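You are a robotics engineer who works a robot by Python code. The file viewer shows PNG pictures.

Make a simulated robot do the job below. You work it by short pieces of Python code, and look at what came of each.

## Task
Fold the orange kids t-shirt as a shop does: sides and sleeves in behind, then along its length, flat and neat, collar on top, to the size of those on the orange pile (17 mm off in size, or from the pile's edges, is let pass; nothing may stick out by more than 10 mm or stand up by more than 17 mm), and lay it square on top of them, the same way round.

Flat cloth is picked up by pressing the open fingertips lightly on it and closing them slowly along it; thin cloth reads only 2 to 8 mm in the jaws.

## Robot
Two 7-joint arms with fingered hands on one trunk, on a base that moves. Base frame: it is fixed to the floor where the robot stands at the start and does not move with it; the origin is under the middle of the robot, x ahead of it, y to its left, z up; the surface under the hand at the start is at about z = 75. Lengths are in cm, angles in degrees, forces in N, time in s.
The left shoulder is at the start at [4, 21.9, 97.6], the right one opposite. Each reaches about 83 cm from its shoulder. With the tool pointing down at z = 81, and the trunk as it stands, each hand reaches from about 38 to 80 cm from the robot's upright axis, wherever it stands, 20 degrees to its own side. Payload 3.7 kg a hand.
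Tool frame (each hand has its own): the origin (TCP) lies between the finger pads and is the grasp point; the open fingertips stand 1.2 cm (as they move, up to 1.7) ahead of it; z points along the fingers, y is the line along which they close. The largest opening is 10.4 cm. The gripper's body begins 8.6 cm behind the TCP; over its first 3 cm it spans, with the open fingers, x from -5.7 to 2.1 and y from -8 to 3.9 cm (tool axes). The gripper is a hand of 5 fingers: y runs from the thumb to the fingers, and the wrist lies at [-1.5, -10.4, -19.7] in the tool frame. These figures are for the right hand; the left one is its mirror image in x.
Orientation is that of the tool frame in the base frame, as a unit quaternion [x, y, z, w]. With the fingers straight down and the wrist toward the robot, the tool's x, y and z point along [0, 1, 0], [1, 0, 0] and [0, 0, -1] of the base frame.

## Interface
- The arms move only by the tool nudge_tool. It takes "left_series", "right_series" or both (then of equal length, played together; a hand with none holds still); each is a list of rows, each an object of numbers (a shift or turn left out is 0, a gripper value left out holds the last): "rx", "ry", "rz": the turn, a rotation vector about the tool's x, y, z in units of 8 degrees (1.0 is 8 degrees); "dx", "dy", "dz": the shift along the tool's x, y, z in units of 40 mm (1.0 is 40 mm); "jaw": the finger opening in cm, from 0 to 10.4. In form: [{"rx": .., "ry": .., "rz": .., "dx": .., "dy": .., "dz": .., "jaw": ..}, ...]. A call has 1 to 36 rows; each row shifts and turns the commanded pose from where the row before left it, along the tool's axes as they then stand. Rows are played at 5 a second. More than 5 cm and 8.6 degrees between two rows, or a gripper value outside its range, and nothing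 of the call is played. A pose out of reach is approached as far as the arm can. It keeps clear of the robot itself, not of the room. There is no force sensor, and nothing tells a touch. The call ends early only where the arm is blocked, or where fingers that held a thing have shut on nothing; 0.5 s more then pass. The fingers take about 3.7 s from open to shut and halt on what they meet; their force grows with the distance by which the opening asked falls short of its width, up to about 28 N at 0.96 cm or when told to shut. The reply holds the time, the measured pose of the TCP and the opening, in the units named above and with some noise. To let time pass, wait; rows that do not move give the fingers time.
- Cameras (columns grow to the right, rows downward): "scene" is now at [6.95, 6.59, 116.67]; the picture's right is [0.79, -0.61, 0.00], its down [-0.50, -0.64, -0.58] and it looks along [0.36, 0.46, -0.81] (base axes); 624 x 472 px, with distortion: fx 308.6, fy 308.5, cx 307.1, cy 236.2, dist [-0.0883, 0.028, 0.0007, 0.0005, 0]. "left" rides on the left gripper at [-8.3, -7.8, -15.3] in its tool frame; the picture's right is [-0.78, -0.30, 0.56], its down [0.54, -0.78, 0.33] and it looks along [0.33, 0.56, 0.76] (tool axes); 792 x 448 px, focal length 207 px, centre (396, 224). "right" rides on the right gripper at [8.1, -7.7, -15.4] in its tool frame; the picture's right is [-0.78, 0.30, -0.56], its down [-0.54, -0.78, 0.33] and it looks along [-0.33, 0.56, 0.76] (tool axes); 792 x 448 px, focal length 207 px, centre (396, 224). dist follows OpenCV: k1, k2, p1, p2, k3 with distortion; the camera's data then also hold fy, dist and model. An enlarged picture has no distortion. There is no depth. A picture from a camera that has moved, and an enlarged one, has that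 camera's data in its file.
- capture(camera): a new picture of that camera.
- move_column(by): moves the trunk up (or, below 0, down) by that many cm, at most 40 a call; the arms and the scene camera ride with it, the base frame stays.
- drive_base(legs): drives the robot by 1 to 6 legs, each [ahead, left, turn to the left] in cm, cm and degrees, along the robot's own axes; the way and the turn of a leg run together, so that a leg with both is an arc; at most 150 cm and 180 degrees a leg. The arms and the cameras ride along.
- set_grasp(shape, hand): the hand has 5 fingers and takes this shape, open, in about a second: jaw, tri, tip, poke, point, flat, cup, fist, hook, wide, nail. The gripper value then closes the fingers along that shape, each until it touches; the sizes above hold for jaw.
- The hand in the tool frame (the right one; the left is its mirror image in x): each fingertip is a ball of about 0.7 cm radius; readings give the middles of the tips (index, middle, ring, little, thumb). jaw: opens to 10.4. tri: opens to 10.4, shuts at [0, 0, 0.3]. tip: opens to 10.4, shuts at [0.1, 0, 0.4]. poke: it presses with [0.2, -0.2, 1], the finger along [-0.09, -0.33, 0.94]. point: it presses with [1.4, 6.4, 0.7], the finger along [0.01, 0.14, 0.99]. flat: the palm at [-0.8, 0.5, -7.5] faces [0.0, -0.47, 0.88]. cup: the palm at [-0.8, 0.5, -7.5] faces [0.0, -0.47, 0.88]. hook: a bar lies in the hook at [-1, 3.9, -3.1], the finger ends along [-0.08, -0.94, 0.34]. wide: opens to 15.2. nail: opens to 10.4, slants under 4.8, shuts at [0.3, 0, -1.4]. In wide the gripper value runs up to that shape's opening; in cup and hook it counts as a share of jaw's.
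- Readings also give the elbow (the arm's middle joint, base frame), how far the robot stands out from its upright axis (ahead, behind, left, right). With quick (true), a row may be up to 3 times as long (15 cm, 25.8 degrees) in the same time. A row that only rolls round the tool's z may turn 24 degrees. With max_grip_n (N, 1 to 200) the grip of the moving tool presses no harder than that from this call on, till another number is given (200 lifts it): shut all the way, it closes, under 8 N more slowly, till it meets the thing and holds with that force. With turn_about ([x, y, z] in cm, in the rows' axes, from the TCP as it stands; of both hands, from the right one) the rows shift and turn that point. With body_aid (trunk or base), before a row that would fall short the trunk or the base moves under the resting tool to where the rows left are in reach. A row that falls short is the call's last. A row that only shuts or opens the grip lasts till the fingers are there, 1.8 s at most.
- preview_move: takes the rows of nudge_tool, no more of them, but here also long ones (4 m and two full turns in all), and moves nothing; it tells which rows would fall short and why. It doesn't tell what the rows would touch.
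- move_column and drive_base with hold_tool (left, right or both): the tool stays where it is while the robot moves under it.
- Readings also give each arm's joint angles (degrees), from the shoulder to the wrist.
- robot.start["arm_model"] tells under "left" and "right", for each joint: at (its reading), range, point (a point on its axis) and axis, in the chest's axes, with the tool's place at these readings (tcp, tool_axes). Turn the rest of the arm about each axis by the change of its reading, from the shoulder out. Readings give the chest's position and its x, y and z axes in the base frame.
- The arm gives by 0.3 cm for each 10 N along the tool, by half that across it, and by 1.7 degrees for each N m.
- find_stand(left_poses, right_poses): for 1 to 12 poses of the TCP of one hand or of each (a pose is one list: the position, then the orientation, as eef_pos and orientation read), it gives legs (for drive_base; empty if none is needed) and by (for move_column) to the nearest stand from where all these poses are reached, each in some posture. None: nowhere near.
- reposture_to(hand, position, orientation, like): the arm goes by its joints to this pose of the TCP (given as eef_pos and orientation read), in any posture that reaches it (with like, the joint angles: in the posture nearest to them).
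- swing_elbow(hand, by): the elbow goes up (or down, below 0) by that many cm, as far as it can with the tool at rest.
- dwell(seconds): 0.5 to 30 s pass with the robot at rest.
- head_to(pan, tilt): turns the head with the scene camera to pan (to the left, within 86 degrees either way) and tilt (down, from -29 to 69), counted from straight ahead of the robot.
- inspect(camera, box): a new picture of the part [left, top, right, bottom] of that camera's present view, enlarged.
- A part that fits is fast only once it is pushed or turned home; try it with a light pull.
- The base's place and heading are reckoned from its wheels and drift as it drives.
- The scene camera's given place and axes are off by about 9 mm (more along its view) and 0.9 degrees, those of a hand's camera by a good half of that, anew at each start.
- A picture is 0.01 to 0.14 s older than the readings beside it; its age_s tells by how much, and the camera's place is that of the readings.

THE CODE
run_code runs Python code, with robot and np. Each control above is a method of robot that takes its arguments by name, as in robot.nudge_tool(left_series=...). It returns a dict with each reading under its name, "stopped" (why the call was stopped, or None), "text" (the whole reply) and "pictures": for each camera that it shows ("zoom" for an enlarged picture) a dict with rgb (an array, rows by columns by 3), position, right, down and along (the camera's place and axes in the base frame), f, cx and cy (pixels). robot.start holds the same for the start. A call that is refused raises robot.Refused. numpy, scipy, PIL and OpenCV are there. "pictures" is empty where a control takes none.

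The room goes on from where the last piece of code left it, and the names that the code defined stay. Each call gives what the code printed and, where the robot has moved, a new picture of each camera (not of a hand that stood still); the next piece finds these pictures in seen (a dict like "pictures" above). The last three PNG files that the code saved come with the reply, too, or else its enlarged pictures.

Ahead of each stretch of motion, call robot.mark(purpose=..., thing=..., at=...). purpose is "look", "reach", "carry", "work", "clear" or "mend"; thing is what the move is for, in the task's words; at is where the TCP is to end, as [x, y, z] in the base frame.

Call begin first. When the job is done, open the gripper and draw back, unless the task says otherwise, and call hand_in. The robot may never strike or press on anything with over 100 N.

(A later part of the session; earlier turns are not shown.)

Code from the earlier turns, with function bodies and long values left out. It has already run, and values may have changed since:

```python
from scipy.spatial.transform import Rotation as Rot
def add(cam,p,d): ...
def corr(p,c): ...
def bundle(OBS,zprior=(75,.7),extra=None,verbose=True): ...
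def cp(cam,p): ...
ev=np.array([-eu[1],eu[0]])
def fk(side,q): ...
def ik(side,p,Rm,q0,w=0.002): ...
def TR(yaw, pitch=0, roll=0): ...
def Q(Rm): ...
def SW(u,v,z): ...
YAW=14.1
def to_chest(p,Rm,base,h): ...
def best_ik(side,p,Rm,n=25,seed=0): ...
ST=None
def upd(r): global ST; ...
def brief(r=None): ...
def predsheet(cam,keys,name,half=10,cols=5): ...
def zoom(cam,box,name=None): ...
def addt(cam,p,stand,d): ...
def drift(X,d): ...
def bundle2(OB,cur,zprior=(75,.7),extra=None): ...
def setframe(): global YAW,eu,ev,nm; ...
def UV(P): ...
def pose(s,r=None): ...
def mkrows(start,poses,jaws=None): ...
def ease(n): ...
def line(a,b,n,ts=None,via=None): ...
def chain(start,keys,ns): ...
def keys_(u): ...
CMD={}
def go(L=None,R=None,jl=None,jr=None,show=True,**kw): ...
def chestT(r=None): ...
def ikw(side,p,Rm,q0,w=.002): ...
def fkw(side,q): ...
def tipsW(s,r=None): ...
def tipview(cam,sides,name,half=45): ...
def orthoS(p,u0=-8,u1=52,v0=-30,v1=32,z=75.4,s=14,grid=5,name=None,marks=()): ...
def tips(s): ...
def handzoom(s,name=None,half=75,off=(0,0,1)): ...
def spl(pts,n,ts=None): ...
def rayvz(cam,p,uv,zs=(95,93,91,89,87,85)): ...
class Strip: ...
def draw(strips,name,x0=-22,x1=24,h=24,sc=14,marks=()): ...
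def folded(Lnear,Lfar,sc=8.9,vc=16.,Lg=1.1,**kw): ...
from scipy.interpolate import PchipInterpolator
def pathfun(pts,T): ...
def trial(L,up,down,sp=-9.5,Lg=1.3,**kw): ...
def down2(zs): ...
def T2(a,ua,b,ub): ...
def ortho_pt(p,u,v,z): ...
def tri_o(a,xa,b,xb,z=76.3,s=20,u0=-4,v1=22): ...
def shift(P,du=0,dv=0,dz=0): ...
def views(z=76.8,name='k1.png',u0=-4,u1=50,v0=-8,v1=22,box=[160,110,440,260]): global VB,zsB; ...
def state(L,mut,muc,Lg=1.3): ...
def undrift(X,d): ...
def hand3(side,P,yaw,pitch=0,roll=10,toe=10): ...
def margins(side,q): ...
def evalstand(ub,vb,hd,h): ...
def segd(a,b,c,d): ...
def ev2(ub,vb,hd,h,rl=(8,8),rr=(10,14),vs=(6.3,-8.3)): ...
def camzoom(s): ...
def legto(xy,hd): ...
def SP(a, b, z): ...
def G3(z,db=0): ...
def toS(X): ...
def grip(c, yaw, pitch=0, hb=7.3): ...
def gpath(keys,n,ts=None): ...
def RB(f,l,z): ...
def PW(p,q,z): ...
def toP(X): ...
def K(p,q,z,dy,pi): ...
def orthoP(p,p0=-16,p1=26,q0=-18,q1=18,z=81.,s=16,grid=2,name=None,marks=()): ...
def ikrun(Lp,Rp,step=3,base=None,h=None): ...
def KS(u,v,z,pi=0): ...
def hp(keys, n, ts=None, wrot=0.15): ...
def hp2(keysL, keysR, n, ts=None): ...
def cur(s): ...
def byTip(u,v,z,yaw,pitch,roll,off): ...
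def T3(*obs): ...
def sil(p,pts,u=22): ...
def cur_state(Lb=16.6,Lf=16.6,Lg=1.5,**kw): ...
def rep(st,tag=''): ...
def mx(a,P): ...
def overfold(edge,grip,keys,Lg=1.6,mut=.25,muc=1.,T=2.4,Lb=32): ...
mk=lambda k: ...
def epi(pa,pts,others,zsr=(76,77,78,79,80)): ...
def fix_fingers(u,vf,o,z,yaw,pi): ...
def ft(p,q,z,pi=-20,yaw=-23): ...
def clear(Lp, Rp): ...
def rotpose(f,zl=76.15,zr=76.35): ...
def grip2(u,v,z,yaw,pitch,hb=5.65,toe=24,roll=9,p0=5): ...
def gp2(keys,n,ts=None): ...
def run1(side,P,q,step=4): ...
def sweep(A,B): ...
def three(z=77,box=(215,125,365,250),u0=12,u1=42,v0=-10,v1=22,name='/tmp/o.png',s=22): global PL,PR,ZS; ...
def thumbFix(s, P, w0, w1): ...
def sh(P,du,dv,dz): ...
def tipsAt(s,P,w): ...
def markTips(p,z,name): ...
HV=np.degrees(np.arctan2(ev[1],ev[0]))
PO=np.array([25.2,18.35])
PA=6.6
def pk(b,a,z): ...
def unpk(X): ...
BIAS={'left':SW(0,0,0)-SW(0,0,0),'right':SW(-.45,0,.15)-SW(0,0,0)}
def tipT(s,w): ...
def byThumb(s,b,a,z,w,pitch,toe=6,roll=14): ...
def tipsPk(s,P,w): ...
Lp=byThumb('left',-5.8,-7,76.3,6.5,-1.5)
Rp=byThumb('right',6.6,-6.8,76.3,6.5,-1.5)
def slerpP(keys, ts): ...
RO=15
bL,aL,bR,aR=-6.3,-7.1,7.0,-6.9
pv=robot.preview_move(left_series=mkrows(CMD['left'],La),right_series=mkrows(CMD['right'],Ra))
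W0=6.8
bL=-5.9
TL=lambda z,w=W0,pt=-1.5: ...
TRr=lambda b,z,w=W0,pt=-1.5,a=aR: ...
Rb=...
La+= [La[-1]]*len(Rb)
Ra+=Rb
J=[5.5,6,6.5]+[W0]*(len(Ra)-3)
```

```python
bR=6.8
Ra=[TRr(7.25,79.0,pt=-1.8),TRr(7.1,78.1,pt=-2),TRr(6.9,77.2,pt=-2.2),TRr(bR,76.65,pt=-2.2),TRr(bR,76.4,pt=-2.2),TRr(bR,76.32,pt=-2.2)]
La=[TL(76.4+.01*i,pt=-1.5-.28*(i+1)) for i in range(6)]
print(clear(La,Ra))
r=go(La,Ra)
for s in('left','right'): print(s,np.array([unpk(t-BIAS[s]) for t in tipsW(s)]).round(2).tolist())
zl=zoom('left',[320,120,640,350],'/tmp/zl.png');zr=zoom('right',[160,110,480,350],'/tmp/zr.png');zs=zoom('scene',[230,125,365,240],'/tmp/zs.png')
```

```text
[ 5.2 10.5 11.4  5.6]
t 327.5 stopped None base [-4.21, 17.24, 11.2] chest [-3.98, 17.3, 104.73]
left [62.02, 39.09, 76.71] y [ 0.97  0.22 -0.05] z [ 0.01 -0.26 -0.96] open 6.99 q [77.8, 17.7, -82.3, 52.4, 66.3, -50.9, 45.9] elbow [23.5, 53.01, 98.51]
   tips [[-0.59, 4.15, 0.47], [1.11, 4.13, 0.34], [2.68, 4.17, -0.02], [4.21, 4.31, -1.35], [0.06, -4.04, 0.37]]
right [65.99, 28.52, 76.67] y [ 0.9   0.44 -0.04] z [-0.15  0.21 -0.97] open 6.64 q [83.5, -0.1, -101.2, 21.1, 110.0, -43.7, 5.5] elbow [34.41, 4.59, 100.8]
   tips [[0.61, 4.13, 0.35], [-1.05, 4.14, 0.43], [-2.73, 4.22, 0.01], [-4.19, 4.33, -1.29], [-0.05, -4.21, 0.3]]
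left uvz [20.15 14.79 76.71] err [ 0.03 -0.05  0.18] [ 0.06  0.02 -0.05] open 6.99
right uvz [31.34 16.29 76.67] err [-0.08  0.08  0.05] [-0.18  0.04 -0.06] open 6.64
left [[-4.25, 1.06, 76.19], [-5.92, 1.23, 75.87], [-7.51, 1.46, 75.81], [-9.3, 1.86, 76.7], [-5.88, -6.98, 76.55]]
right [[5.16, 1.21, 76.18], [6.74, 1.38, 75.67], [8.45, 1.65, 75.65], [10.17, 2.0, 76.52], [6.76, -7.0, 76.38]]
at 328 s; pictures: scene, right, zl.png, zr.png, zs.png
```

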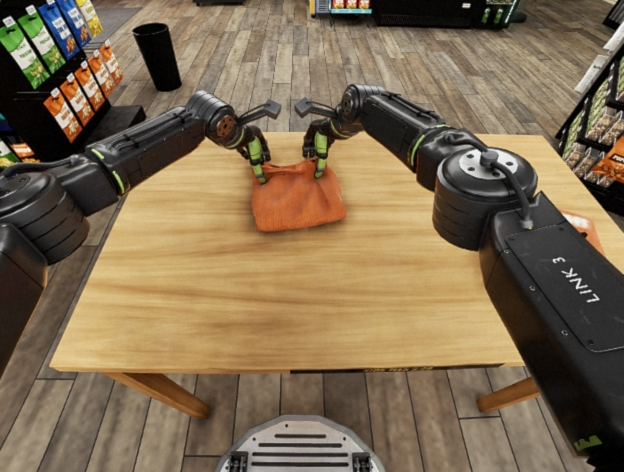

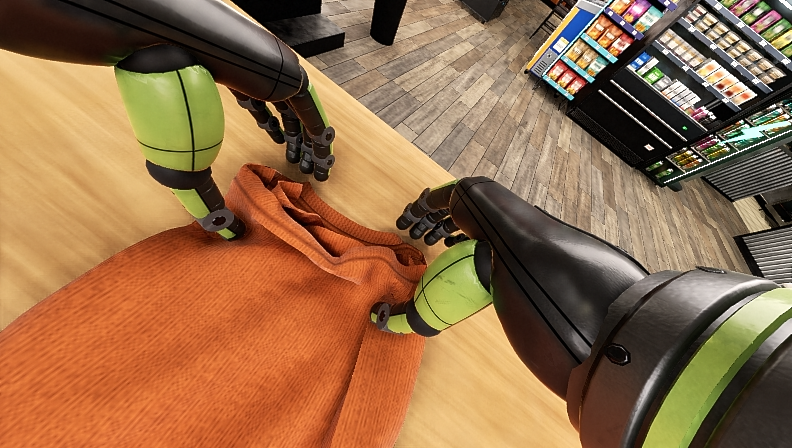

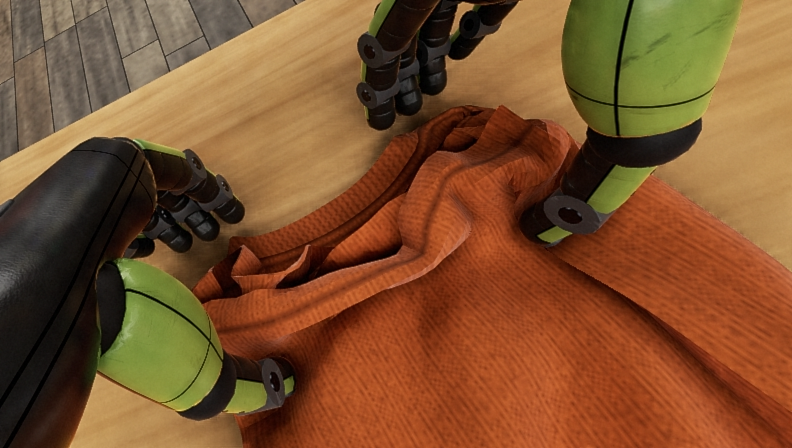

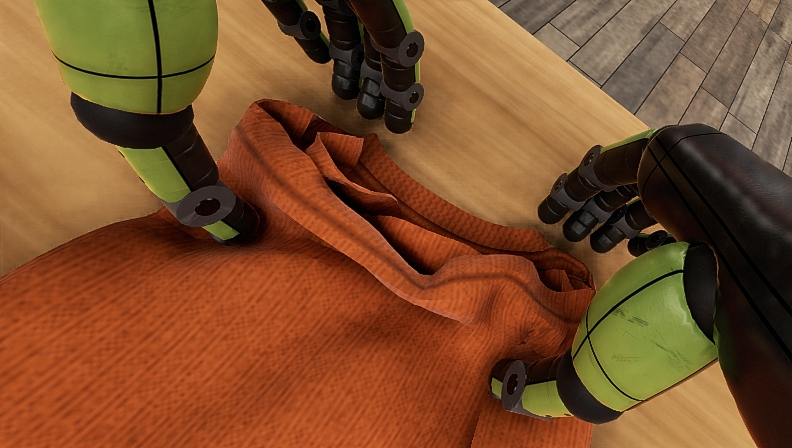

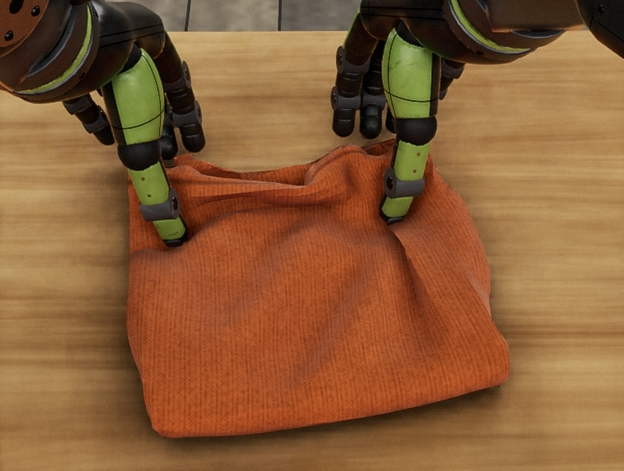

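```python
Ra=[TRr(bR,76.22,pt=-2.3),TRr(bR,76.14,pt=-2.3)]
r=go(None,Ra,show=False)
for s in('left','right'): print(s,np.array([unpk(t-BIAS[s]) for t in tipsW(s)]).round(2).tolist(),ST[s+'_fingertips'])
```

```text
left uvz [20.13 14.79 76.66] err [ 0.02 -0.04  0.13] [ 0.   -0.06  0.03] open 6.7
right uvz [31.39 16.28 76.55] err [-0.08  0.02  0.12] [-0.14 -0.05 -0.09] open 7.02
left [[-4.27, 1.06, 76.14], [-5.94, 1.22, 75.83], [-7.59, 1.47, 75.85], [-9.32, 1.85, 76.65], [-5.87, -7.13, 76.59]] [[-0.59, 4.15, 0.47], [1.11, 4.13, 0.34], [2.72, 4.18, -0.12], [4.21, 4.31, -1.35], [0.01, -4.18, 0.3]]
right [[5.21, 1.19, 76.06], [6.79, 1.36, 75.55], [8.5, 1.64, 75.53], [10.21, 1.98, 76.4], [6.8, -7.02, 76.26]] [[0.61, 4.13, 0.35], [-1.05, 4.14, 0.43], [-2.73, 4.22, 0.01], [-4.19, 4.33, -1.29], [-0.05, -4.21, 0.3]]
at 328 s; pictures: scene, right
```

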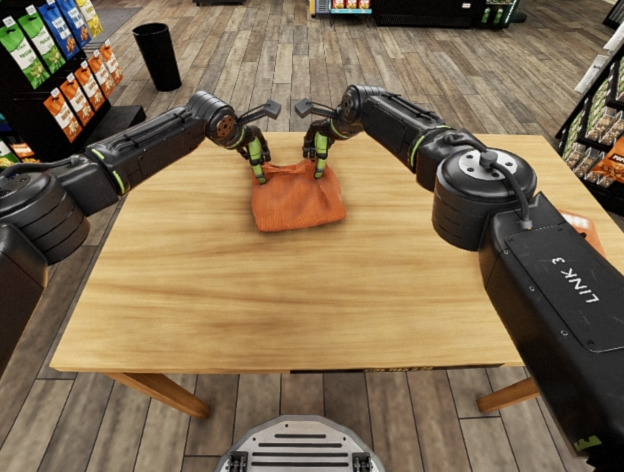

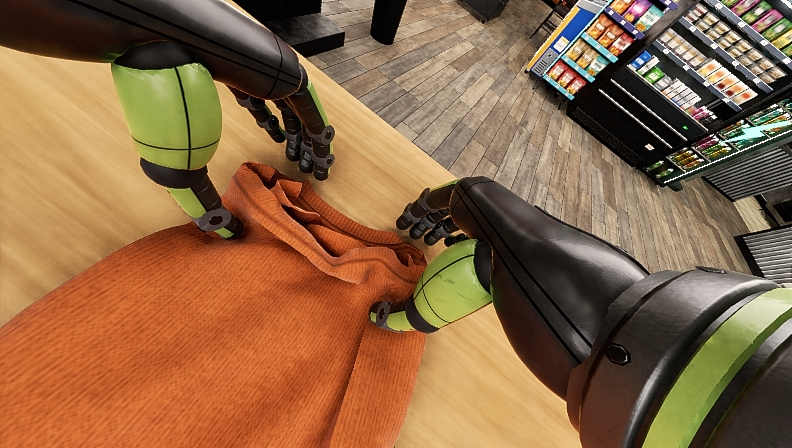

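```python
def ptFor(w,d): return -np.degrees(np.arcsin(d/(w+1.5)))
ws=[6.5,6.1,5.7,5.3,4.9,4.5,4.1,3.7]
La=[TL(76.44,w,ptFor(w,.48)) for w in ws];Ra=[TRr(bR,76.16,w,ptFor(w,.44)) for w in ws]
print(clear(La,Ra))
robot.mark(purpose='reach',thing='orange kids t-shirt (pinch all layers at the shoulders)',at=[float(x) for x in Ra[-1][0]])
r=go(La,Ra,ws,ws,show=False,max_grip_n=12)
for s in('left','right'): print(s,np.array([unpk(t-BIAS[s]) for t in tipsW(s)]).round(2).tolist())
zl=zoom('left',[320,120,640,350],'/tmp/zl.png');zr=zoom('right',[160,110,480,350],'/tmp/zr.png');zs=zoom('scene',[230,125,365,240],'/tmp/zs.png')
```

```text
[ 5.3 11.3 11.3  5.5]
left uvz [20.15 13.23 76.62] err [ 0.   -0.04  0.11] [ 0.25 -0.15  0.25] open 2.92
right uvz [31.72 14.79 76.53] err [-0.05  0.02  0.13] [-0.46 -0.08 -0.04] open 3.75
left [[-4.71, -2.8, 76.29], [-6.35, -2.31, 75.9], [-7.95, -2.49, 75.76], [-9.78, -2.03, 76.49], [-5.71, -5.94, 76.71]]
right [[5.5, -1.9, 75.87], [7.17, -1.63, 75.54], [8.79, -1.48, 75.44], [10.6, -0.96, 76.18], [6.72, -7.01, 76.31]]
at 331 s; pictures: scene, right, left, zl.png, zr.png, zs.png
```

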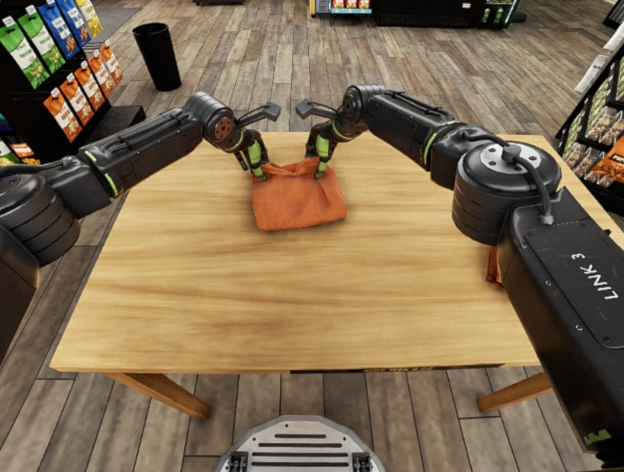

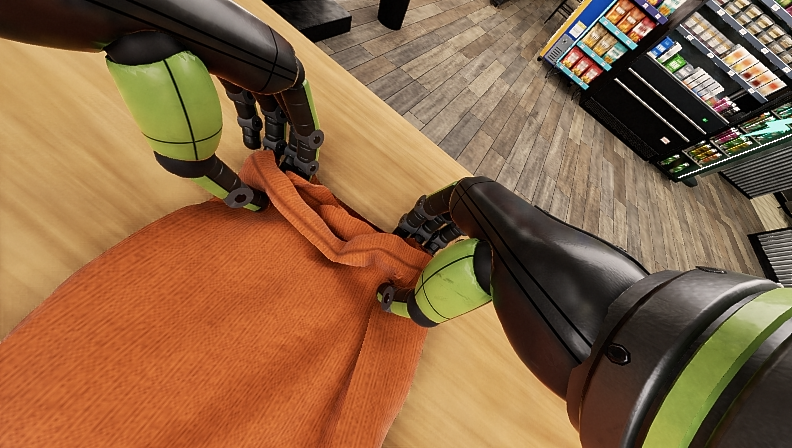

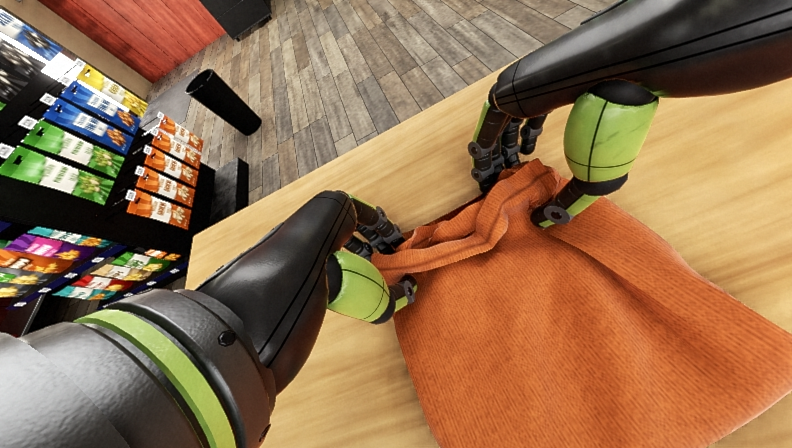

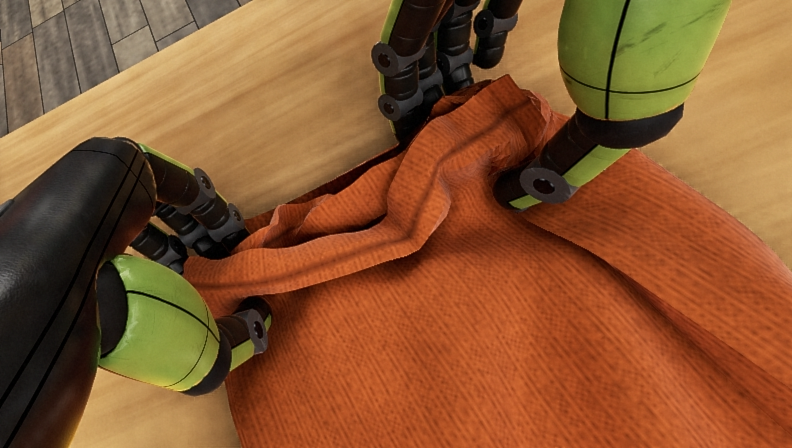

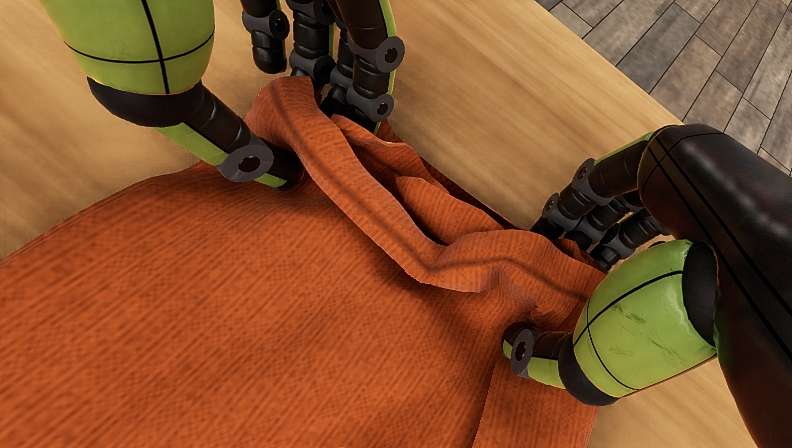

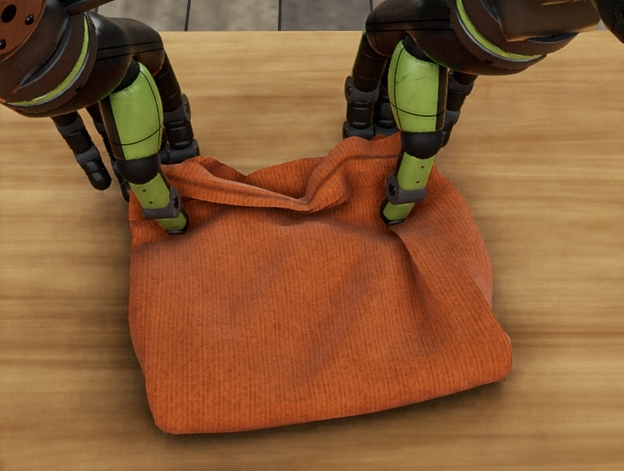

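```python
ws=[3.3,2.9,2.5,2.1,1.7,1.3]
La=[byThumb('left',bL,aL+.12*(i+1),76.46,w,max(-10,ptFor(w,.5)),6,RO) for i,w in enumerate(ws)];Ra=[TRr(bR,76.18,w,max(-9,ptFor(w,.44))) for w in ws]
La+=[La[-1]]*3;Ra+=[Ra[-1]]*3;J=ws+[0,0,0]
print(clear(La,Ra))
r=go(La,Ra,J,J,show=False,max_grip_n=12)
for s in('left','right'): print(s,np.array([unpk(t-BIAS[s]) for t in tipsW(s)]).round(2).tolist(),ST[s+'_fingertips'])
zl=zoom('left',[320,120,640,350],'/tmp/zl.png');zr=zoom('right',[160,110,480,350],'/tmp/zr.png');zs=zoom('scene',[230,125,365,240],'/tmp/zs.png')
```

```text
[ 5.6 11.6 11.6  5.8]
left uvz [20.07 12.75 76.63] err [-0.01 -0.04  0.11] [ 0.24  0.04 -0.13] open 1.11
right uvz [31.88 13.6  76.58] err [-0.11  0.11  0.17] [ 0.06 -0.12  0.43] open 1.51
left [[-4.84, -3.91, 76.35], [-6.53, -3.6, 75.82], [-8.18, -3.87, 75.77], [-10.0, -3.32, 76.49], [-5.75, -5.72, 76.76]] [[-0.68, 1.22, 0.26], [1.11, 1.36, 0.31], [2.68, 0.86, 0.04], [4.31, 1.0, -1.18], [-0.1, -0.75, 0.02]]
right [[5.65, -4.3, 75.96], [7.3, -4.07, 75.54], [9.05, -4.14, 75.49], [10.79, -3.68, 76.33], [6.64, -6.6, 76.45]] [[0.59, 1.42, 0.43], [-1.13, 1.45, 0.4], [-2.81, 1.13, 0.05], [-4.31, 1.19, -1.25], [0.02, -1.05, 0.15]]
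at 335 s; pictures: scene, right, left, zl.png, zr.png, zs.png
```

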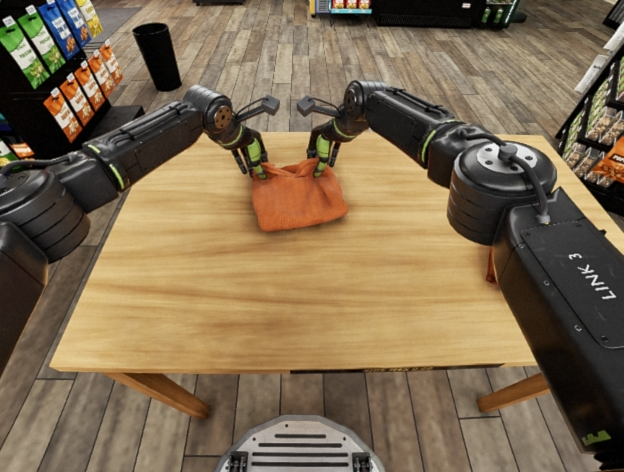

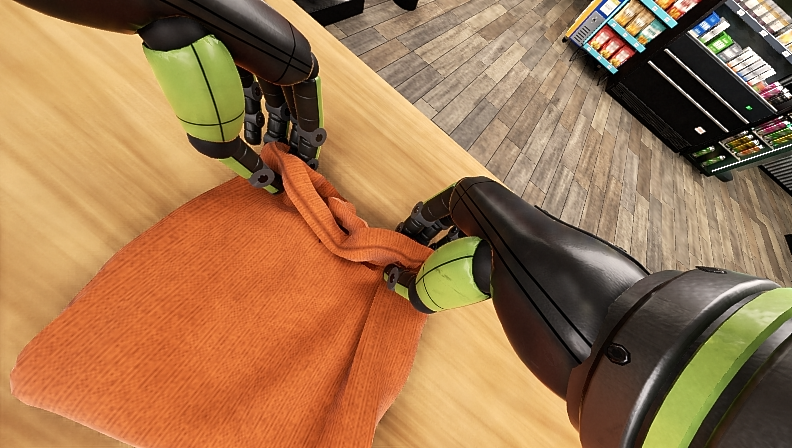

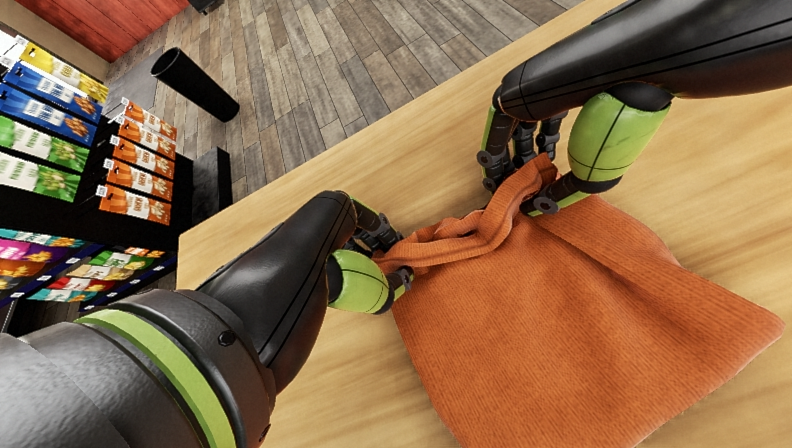

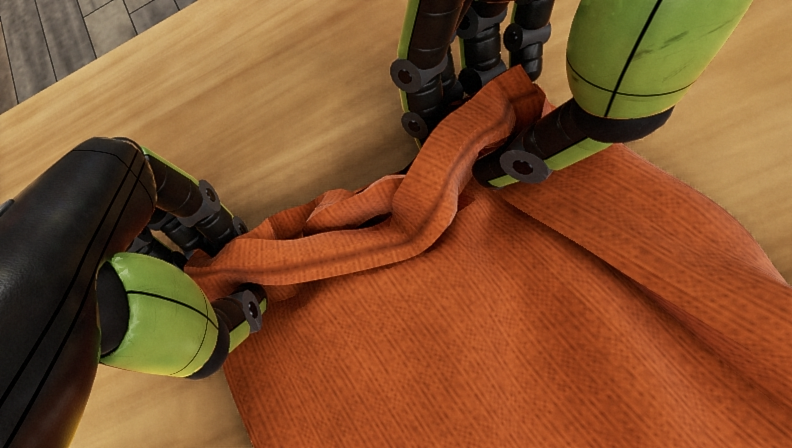

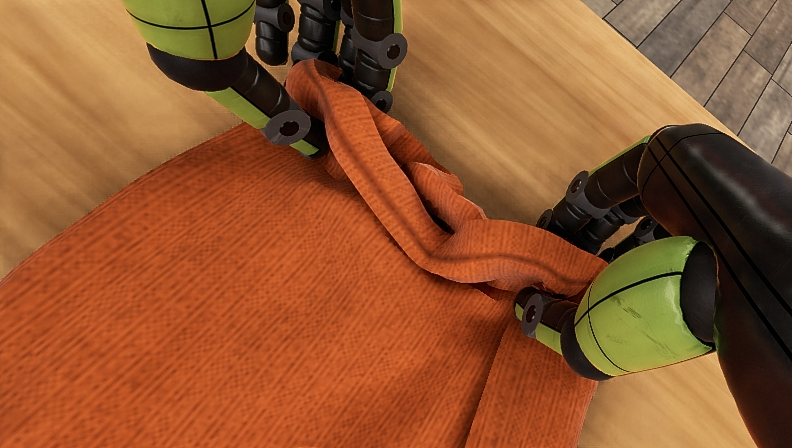

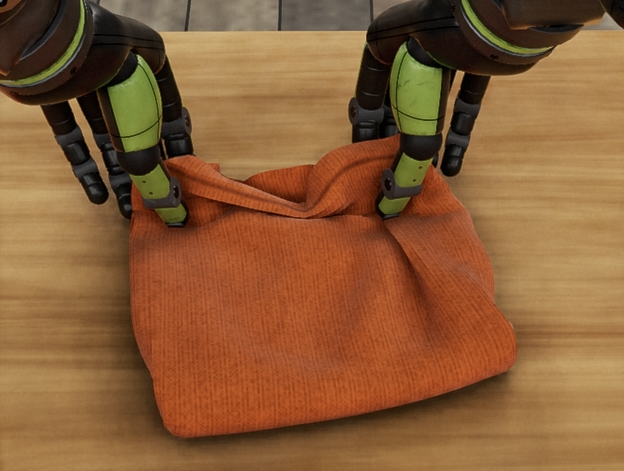

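```python
def RG(hd,pitch,roll=0): return Rot.from_euler('z',hd,degrees=True).as_matrix()@Rot.from_euler('x',roll,degrees=True).as_matrix()@Rot.from_euler('y',-pitch,degrees=True).as_matrix()
C0=(CMD['left'][0]+CMD['right'][0])/2;G0=RG(HV+PA,-9.5)
REL={s:(G0.T@(CMD[s][0]-C0),G0.T@CMD[s][1]) for s in CMD}
print(UV(C0),REL['left'][0],REL['right'][0])
def pair(c,hd,pitch,roll=0,dw=0):
    G=RG(hd,pitch,roll);return [(np.array(c)+G@(REL[s][0]+[0,sg*dw,0]),G@REL[s][1]) for s,sg in(('left',1),('right',-1))]
def pairpath(keys,n,ts=None):
    # keys: u,v,z,heading rel. table,pitch,roll,dw
    k=np.array([list(x)+[0]*(7-len(x)) for x in keys],float);d=np.r_[0,np.cumsum(np.linalg.norm(np.diff(k*[1,1,1,.2,.2,.2,1],axis=0),axis=1))];d/=d[-1]
    G=[pair(SW(*x[:3]),HV+x[3],x[4],x[5],x[6]) for x in PchipInterpolator(d,k)(np.clip(ease(n) if ts is None else ts,0,1))];return [g[0] for g in G],[g[1] for g in G]
c0=UV(C0);kA=[[*c0,PA,-9.5],[c0[0]+.05,c0[1]-.3,c0[2]+2,PA,-13],[c0[0]+.2,c0[1]-1.6,c0[2]+5.5,PA,-17]]
La,Ra=pairpath(kA,6)
pv=robot.preview_move(left_series=mkrows(CMD['left'],La),right_series=mkrows(CMD['right'],Ra));print(pv['text'][:100])
ikrun(La,Ra,2)
```

```text
[26.02 13.22 76.47] [0.22 6.   0.09] [-0.22 -6.   -0.09]
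every row is in reach
left fingertips at the last pose, as now bent (base frame): [[59.7, 37.6, 81.5
[ 80.  16. -79.  48.  75. -61.  38.] [  85.   -2. -100.   17.  111.  -57.    4.] 0.03 arms 12.0 cams 5.8
[ 82.  16. -78.  47.  78. -66.  37.] [ 87.  -5. -99.  10. 113. -63.   1.] 0.03 arms 12.0 cams 5.8
[ 83.  16. -78.  49.  79. -69.  38.] [ 90.  -2. -99.  17. 112. -65.   6.] 0.02 arms 12.0 cams 5.8
at 335 s; pictures: scene
```

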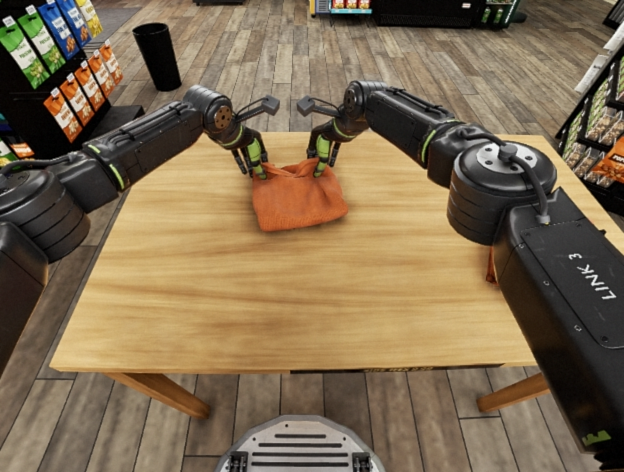

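```python
kA=[[*c0,PA,-9.5],[c0[0]+.1,c0[1]-.4,c0[2]+2,PA-.3,-10],[c0[0]+.3,c0[1]-1.7,c0[2]+5.5,PA-1,-11]]
La,Ra=pairpath(kA,6)
robot.mark(purpose='carry',thing='folded orange kids t-shirt',at=[float(x) for x in Ra[-1][0]])
r=go(La,Ra)
zl=zoom('left',[320,120,700,400],'/tmp/zl.png');zr=zoom('right',[100,110,480,400],'/tmp/zr.png');zs=zoom('scene',[225,115,370,240],'/tmp/zs.png')
```

```text
t 337.0 stopped None base [-4.21, 17.24, 11.2] chest [-3.93, 17.3, 104.57]
left [58.56, 37.99, 82.12] y [ 0.97  0.17 -0.19] z [-0.14 -0.29 -0.95] open 0.81 q [83.4, 20.3, -80.5, 58.2, 75.3, -63.8, 43.4] elbow [23.29, 54.43, 101.5]
   tips [[-0.47, 1.21, 0.42], [1.05, 1.12, 0.36], [2.79, 0.56, 0.02], [4.3, 0.84, -1.18], [-0.11, -0.59, 0.14]]
right [61.77, 26.6, 81.99] y [ 0.87  0.45 -0.17] z [-0.27  0.16 -0.95] open 1.43 q [93.4, 10.2, -105.7, 43.3, 108.9, -52.1, 19.7] elbow [35.58, -1.01, 105.9]
   tips [[0.56, 1.3, 0.26], [-1.13, 1.45, 0.4], [-2.78, 0.98, -0.02], [-4.18, 1.15, -1.14], [0.11, -1.2, 0.22]]
left uvz [20.44 11.17 82.12] err [ 0.03 -0.1   0.11] [ 0.09 -0.01 -0.09] open 0.81
right uvz [32.26 11.74 81.99] err [-0.14  0.02  0.07] [-0.03 -0.2   0.4 ] open 1.43
at 337 s; pictures: scene, right, left, zl.png, zr.png, zs.png
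```

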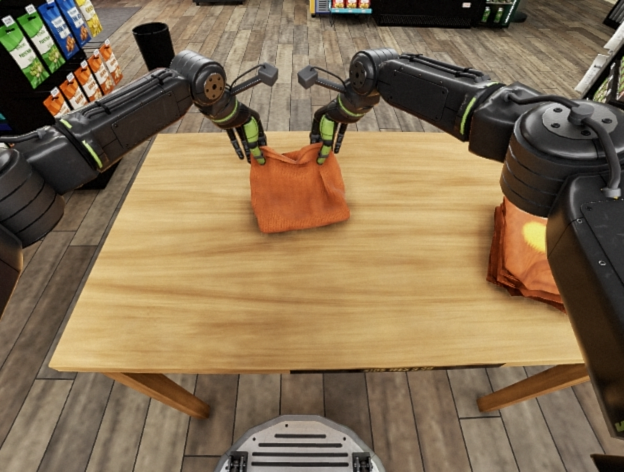

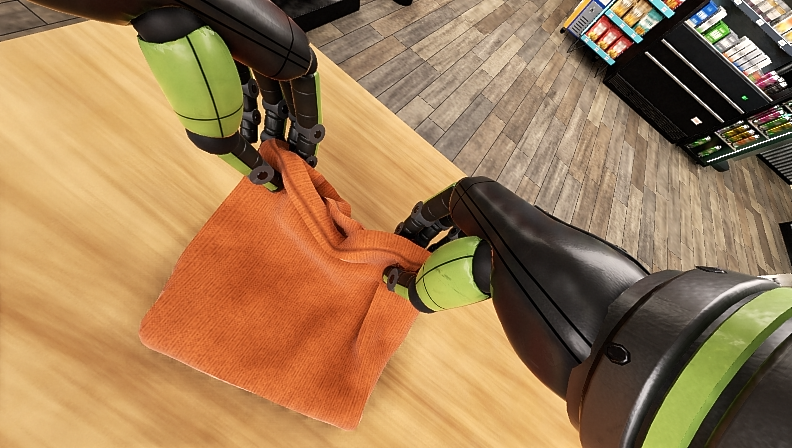

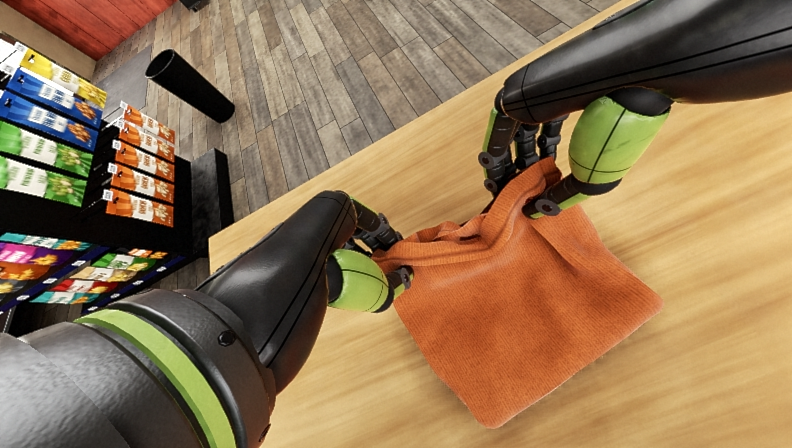

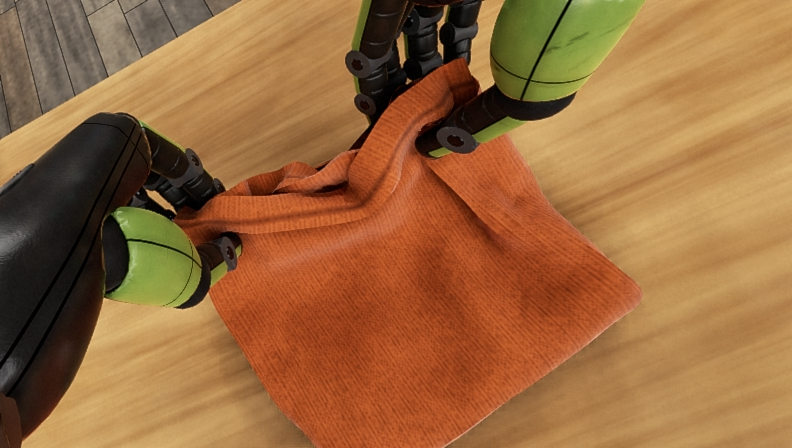

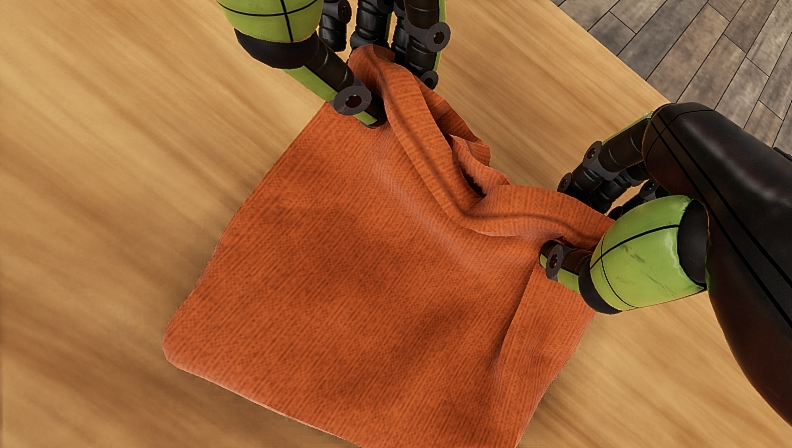

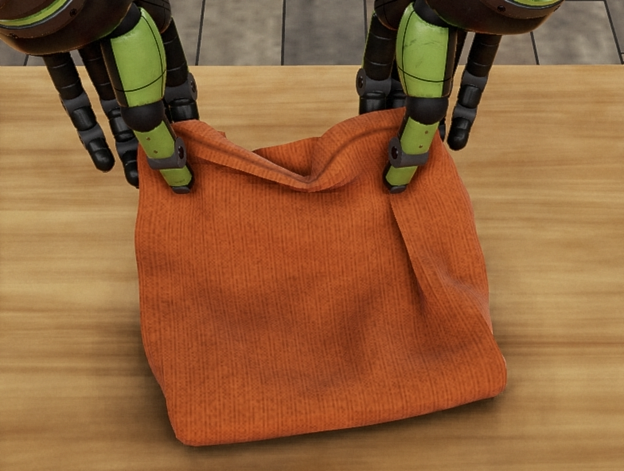

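```python
kB=[kA[-1],[26.6,8.6,85.0,4.5,-18],[26.9,5.3,87.0,3,-26]]
La,Ra=pairpath(kB,6)
print(mx(CMD['left'],La));ikrun(La,Ra,3)
pv=robot.preview_move(left_series=mkrows(CMD['left'],La),right_series=mkrows(CMD['right'],Ra));print(pv['text'][:100])
print([j['range'] for j in robot.start['arm_model']['left']['joints']] if 'joints' in robot.start['arm_model']['left'] else robot.start['arm_model']['left'])
```

```text
(np.float64(1.68), np.float64(3.39))
[ 86.  21. -79.  59.  81. -72.  42.] [  97.   11. -106.   46.  112.  -61.   24.] 0.0 arms 12.0 cams 5.8
[ 88.  21. -77.  59.  87. -81.  42.] [ 100.   13. -106.   50.  115.  -69.   28.] 0.0 arms 12.0 cams 5.8
every row is in reach
left fingertips at the last pose, as now bent (base frame): [[54.0, 35.7, 86.3
{'at': [42.05, 108.14, -6.17, 99.31, 107.78, -86.24, 7.11], 'range': [[-66.0, 170.0], [-23.0, 147.0], [-147.0, 147.0], [2.0, 144.0], [-164.0, 164.0], [-115.0, 115.0], [-172.0, 172.0]], 'point': [[3.99, 14.85, 0.09], [3.99, 21.7, 0.11], [2.0, 30.74, 2.32], [-1.01, 51.9, 8.68], [6.61, 52.64, 14.44], [23.13, 50.21, 25.28], [26.45, 50.21, 20.9]], 'axis': [[0.0, -1.0, -0.0022], [0.7425, -0.0014, 0.6698], [0.2085, -0.9498, -0.2332], [0.5531, 0.3111, -0.7728], [-0.8297, 0.1219, -0.5447], [-0.0972, -0.9925, -0.074], [-0.6029, -0.0005, 0.7978]], 'slides': [False, False, False, False, False, False, False], 'tcp': [33.6, 48.72, 5.57], 'tool_axes': [[-0.0015, 1.0, -0.0005], [1.0, 0.0015, 0.0014], [0.0014, -0.0005, -1.0]]}
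at 338 s; pictures: scene
```

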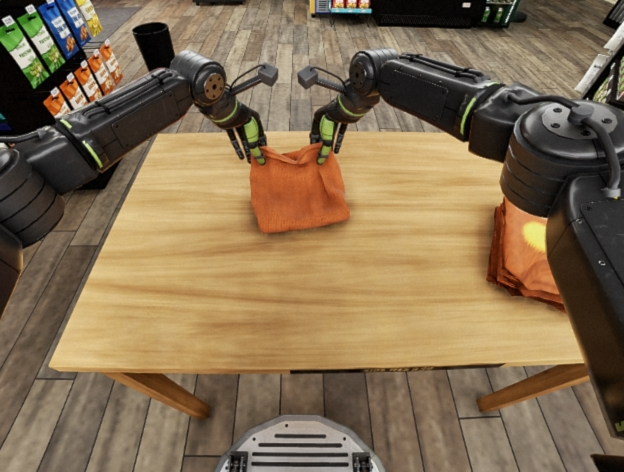

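```python
r=go(La,Ra)
zl=zoom('left',[320,120,700,400],'/tmp/zl.png');zr=zoom('right',[100,110,480,400],'/tmp/zr.png');zs=zoom('scene',[225,115,370,240],'/tmp/zs.png')
```

```text
t 340.2 stopped None base [-4.21, 17.24, 11.2] chest [-3.93, 17.29, 104.52]
left [52.85, 36.13, 87.06] y [ 0.89  0.1  -0.44] z [-0.38 -0.35 -0.85] open 0.81 q [87.6, 20.1, -76.3, 58.5, 86.6, -81.7, 42.0] elbow [23.5, 54.32, 103.8]
   tips [[-0.48, 1.15, 0.35], [1.06, 1.12, 0.35], [2.79, 0.56, 0.02], [4.3, 0.84, -1.18], [-0.11, -0.68, 0.14]]
right [55.58, 24.62, 87.08] y [ 0.82  0.38 -0.42] z [-0.49  0.1  -0.86] open 1.4 q [100.7, 13.3, -106.4, 50.6, 115.6, -68.7, 28.7] elbow [35.29, -2.81, 109.78]
   tips [[0.56, 1.3, 0.26], [-1.13, 1.45, 0.4], [-2.78, 0.98, -0.02], [-4.18, 1.15, -1.14], [0.09, -1.27, 0.34]]
left uvz [20.97  5.19 87.06] err [-0.02 -0.08  0.08] [ 0.07  0.16 -0.12] open 0.81
right uvz [32.8   5.27 87.08] err [-0.13  0.07  0.06] [-0.12 -0.07  0.02] open 1.4
at 340 s; pictures: scene, right, left, zl.png, zr.png, zs.png
```

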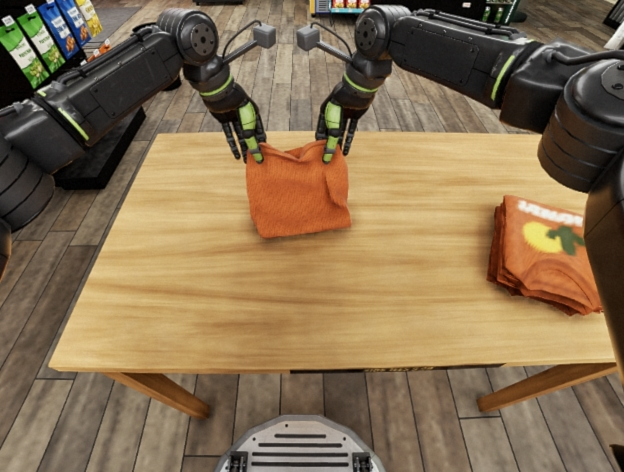

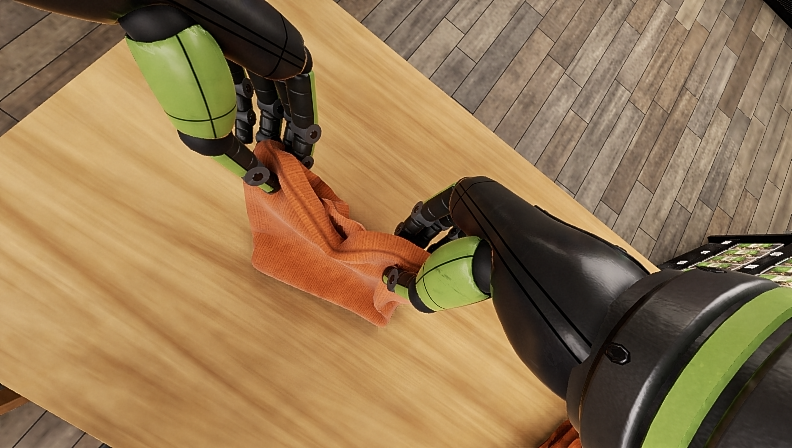

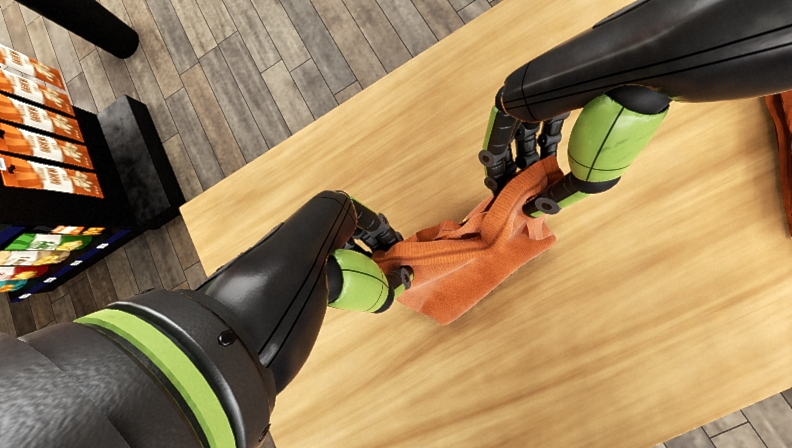

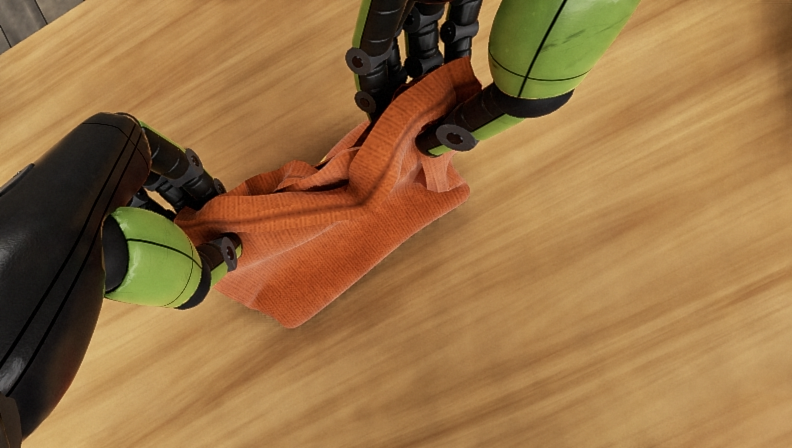

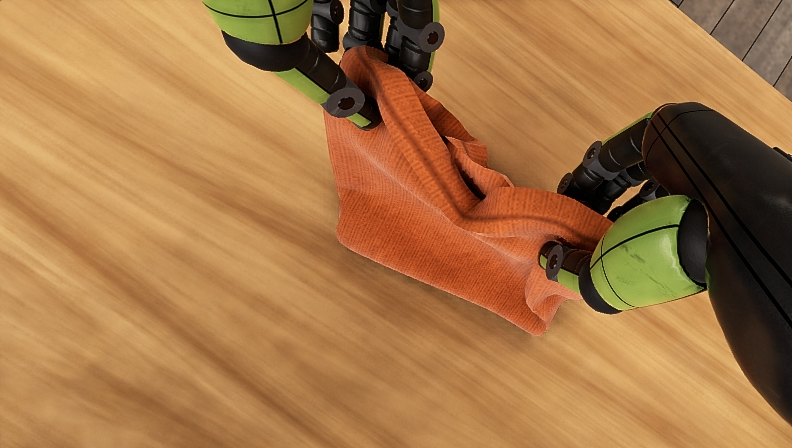

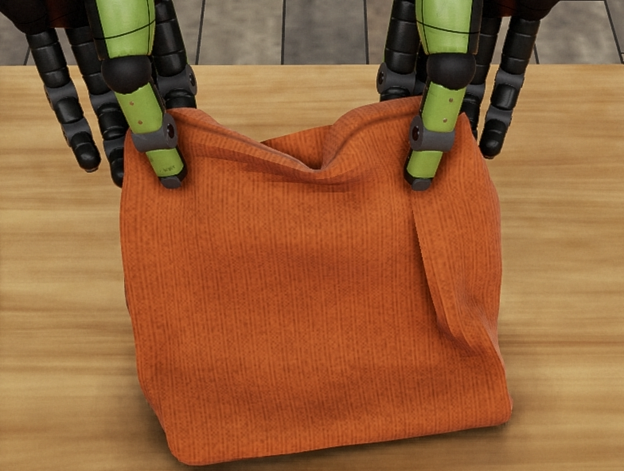

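```python
bx,by,bh=ST['robot x, y, heading'];fw=np.array([np.cos(np.radians(bh)),np.sin(np.radians(bh)),0]);lf=np.array([-fw[1],fw[0],0])
def virt(ah,lt,z,hd,pitch,up): return pair(np.array([bx,by,0])+fw*ah+lf*lt+[0,0,z-up],bh+hd,pitch)
for up in (10,14):
  for D in (46,50):
    print('up',up,'neck line ahead',D)
    ks=np.array([[59.8,101,-26],[D+19,101,-5],[D+20,97,5],[D+14,91,22],[D+8,85.5,40],[D+5.5,83.8,48],[D-2,84.5,48]])
    t=np.linspace(0,6,19);K=np.array([np.interp(t,range(7),ks[:,i]) for i in range(3)]).T
    G=[virt(k[0],0,k[1],-2.5,k[2],up) for k in K];ikrun([g[0] for g in G],[g[1] for g in G],3)
```

```text
up 10 neck line ahead 46
[ 91.  18. -75.  57.  82. -74.  33.] [ 108.   20. -110.   65.  105.  -56.   43.] 0.01 arms 12.0 cams 5.8
[ 86.  23. -77.  67.  71. -60.  39.] [ 108.   22. -116.   74.   88.  -40.   57.] 0.01 arms 12.0 cams 5.8
[ 74.  34. -78.  92.  41. -51.  60.] [  98.   31. -113.   96.   36.  -43.   94.] 0.03 arms 12.0 cams 5.8
[ 52.  39. -74. 109.  -5. -49.  80.] [  80.   35. -112.  111.  -10.  -62.  113.] 0.02 arms 12.0 cams 5.8
[ 37.  40. -72. 111. -35. -48.  91.] [  70.   34. -116.  112.  -32.  -74.  119.] 0.01 arms 12.0 cams 5.8
[ 29.  43. -74. 120. -46. -53.  93.] [  65.   35. -119.  119.  -40.  -84.  116.] 0.0 arms 12.0 cams 5.8
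[ 27.  44. -75. 124. -48. -56.  92.] [  63.   35. -120.  123.  -42.  -88.  114.] 0.0 arms 12.0 cams 5.8
up 10 neck line ahead 50
[ 92.  12. -75.  43.  84. -73.  25.] [ 105.   15. -109.   53.  108.  -58.   36.] 0.0 arms 12.0 cams 5.8
[ 87.  16. -77.  50.  76. -57.  28.] [ 104.   16. -114.   59.   96.  -41.   44.] 0.01 arms 12.0 cams 5.8
[ 76.  29. -79.  80.  46. -46.  53.] [  97.   27. -112.   85.   42.  -38.   87.] 0.04 arms 12.0 cams 5.8
[ 53.  36. -71. 100.  -1. -44.  75.] [  78.   34. -107.  102.   -8.  -55.  110.] 0.02 arms 12.0 cams 5.8
[ 36.  36. -66. 104. -32. -41.  86.] [  67.   34. -109.  104.  -32.  -65.  117.] 0.01 arms 12.0 cams 5.8
[ 28.  39. -65. 113. -42. -46.  89.] [  63.   36. -112.  113.  -39.  -75.  115.] 0.0 arms 12.0 cams 5.8
[ 25.  40. -66. 118. -44. -48.  88.] [  62.   37. -113.  118.  -40.  -79.  113.] 0.0 arms 12.0 cams 5.8
up 14 neck line ahead 46
[ 87.  19. -76.  58.  81. -70.  34.] [ 105.   20. -112.   66.  103.  -52.   45.] 0.01 arms 12.0 cams 5.8
[ 82.  23. -78.  68.  68. -56.  40.] [ 104.   21. -118.   74.   83.  -37.   61.] 0.01 arms 12.0 cams 5.8
[ 69.  33. -78.  90.  36. -47.  61.] [  92.   30. -112.   94.   29.  -43.   97.] 0.03 arms 12.0 cams 5.8
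[ 45.  37. -72. 104. -11. -45.  80.] [  73.   34. -111.  106.  -16.  -60.  115.] 0.02 arms 12.0 cams 5.8
[ 30.  37. -68. 105. -43. -42.  94.] [  63.   33. -114.  105.  -38.  -72.  121.] 0.01 arms 12.0 cams 5.8
[ 22.  40. -69. 113. -54. -48.  96.] [  59.   34. -117.  112.  -45.  -81.  119.] 0.0 arms 12.0 cams 5.8
[ 19.  41. -70. 117. -56. -50.  96.] [  57.   35. -119.  116.  -47.  -85.  117.] 0.0 arms 12.0 cams 5.8
up 14 neck line ahead 50
[ 88.  13. -76.  45.  83. -69.  26.] [ 102.   16. -110.   55.  106.  -54.   38.] 0.0 arms 12.0 cams 5.8
[ 84.  16. -78.  50.  74. -54.  28.] [ 100.   16. -116.   59.   93.  -37.   47.] 0.01 arms 12.0 cams 5.8
[ 71.  28. -78.  78.  42. -43.  54.] [  90.   27. -110.   83.   35.  -37.   89.] 0.04 arms 12.0 cams 5.8
[ 46.  33. -68.  95.  -7. -39.  75.] [  71.   33. -105.   97.  -14.  -53.  111.] 0.02 arms 12.0 cams 5.8
[ 29.  32. -60.  97. -40. -34.  88.] [  61.   32. -107.   98.  -38.  -63.  120.] 0.01 arms 12.0 cams 5.8
[ 19.  34. -59. 107. -50. -38.  90.] [  56.   35. -109.  107.  -44.  -72.  118.] 0.0 arms 12.0 cams 5.8
[ 16.  36. -59. 111. -52. -41.  90.] [  55.   36. -110.  111.  -46.  -76.  116.] 0.0 arms 12.0 cams 5.8
at 340 s; pictures: none, as the robot has not moved
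```

```python
robot.mark(purpose='carry',thing='folded orange kids t-shirt',at=[float(x) for x in CMD['right'][0]+[0,0,13]])
before={s:CMD[s] for s in CMD};ch0=np.array(ST['chest position']) if 'chest position' in ST else None
r=upd(robot.move_column(by=13));brief()
CMD.clear()
zs=zoom('scene',[215,115,385,290],'/tmp/zs.png');zl=zoom('left',[320,120,700,400],'/tmp/zl.png');zr=zoom('right',[100,110,480,400],'/tmp/zr.png')
for s in('left','right'): print(s,UV(pose(s)[0]))
```

```text
t 342.5 stopped None base [-4.21, 17.24, 11.2] chest [-3.78, 17.32, 117.39]
left [52.89, 36.08, 99.96] y [ 0.89  0.1  -0.44] z [-0.38 -0.35 -0.85] open 0.81 q [88.0, 20.3, -77.3, 58.9, 87.3, -81.3, 42.3] elbow [23.49, 54.4, 116.8]
   tips [[-0.48, 1.15, 0.35], [1.06, 1.12, 0.35], [2.79, 0.56, 0.02], [4.3, 0.84, -1.18], [-0.11, -0.68, 0.14]]
right [55.54, 24.64, 100.03] y [ 0.82  0.38 -0.42] z [-0.49  0.1  -0.86] open 1.4 q [100.9, 13.5, -106.4, 51.4, 115.5, -68.6, 29.1] elbow [35.31, -3.01, 122.8]
   tips [[0.56, 1.3, 0.26], [-1.13, 1.45, 0.4], [-2.78, 0.98, -0.02], [-4.18, 1.15, -1.14], [0.09, -1.27, 0.34]]
left [21.03  5.22 99.96]
right [ 32.77   5.23 100.03]
at 343 s; pictures: scene, right, left, zs.png, zl.png, zr.png
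```

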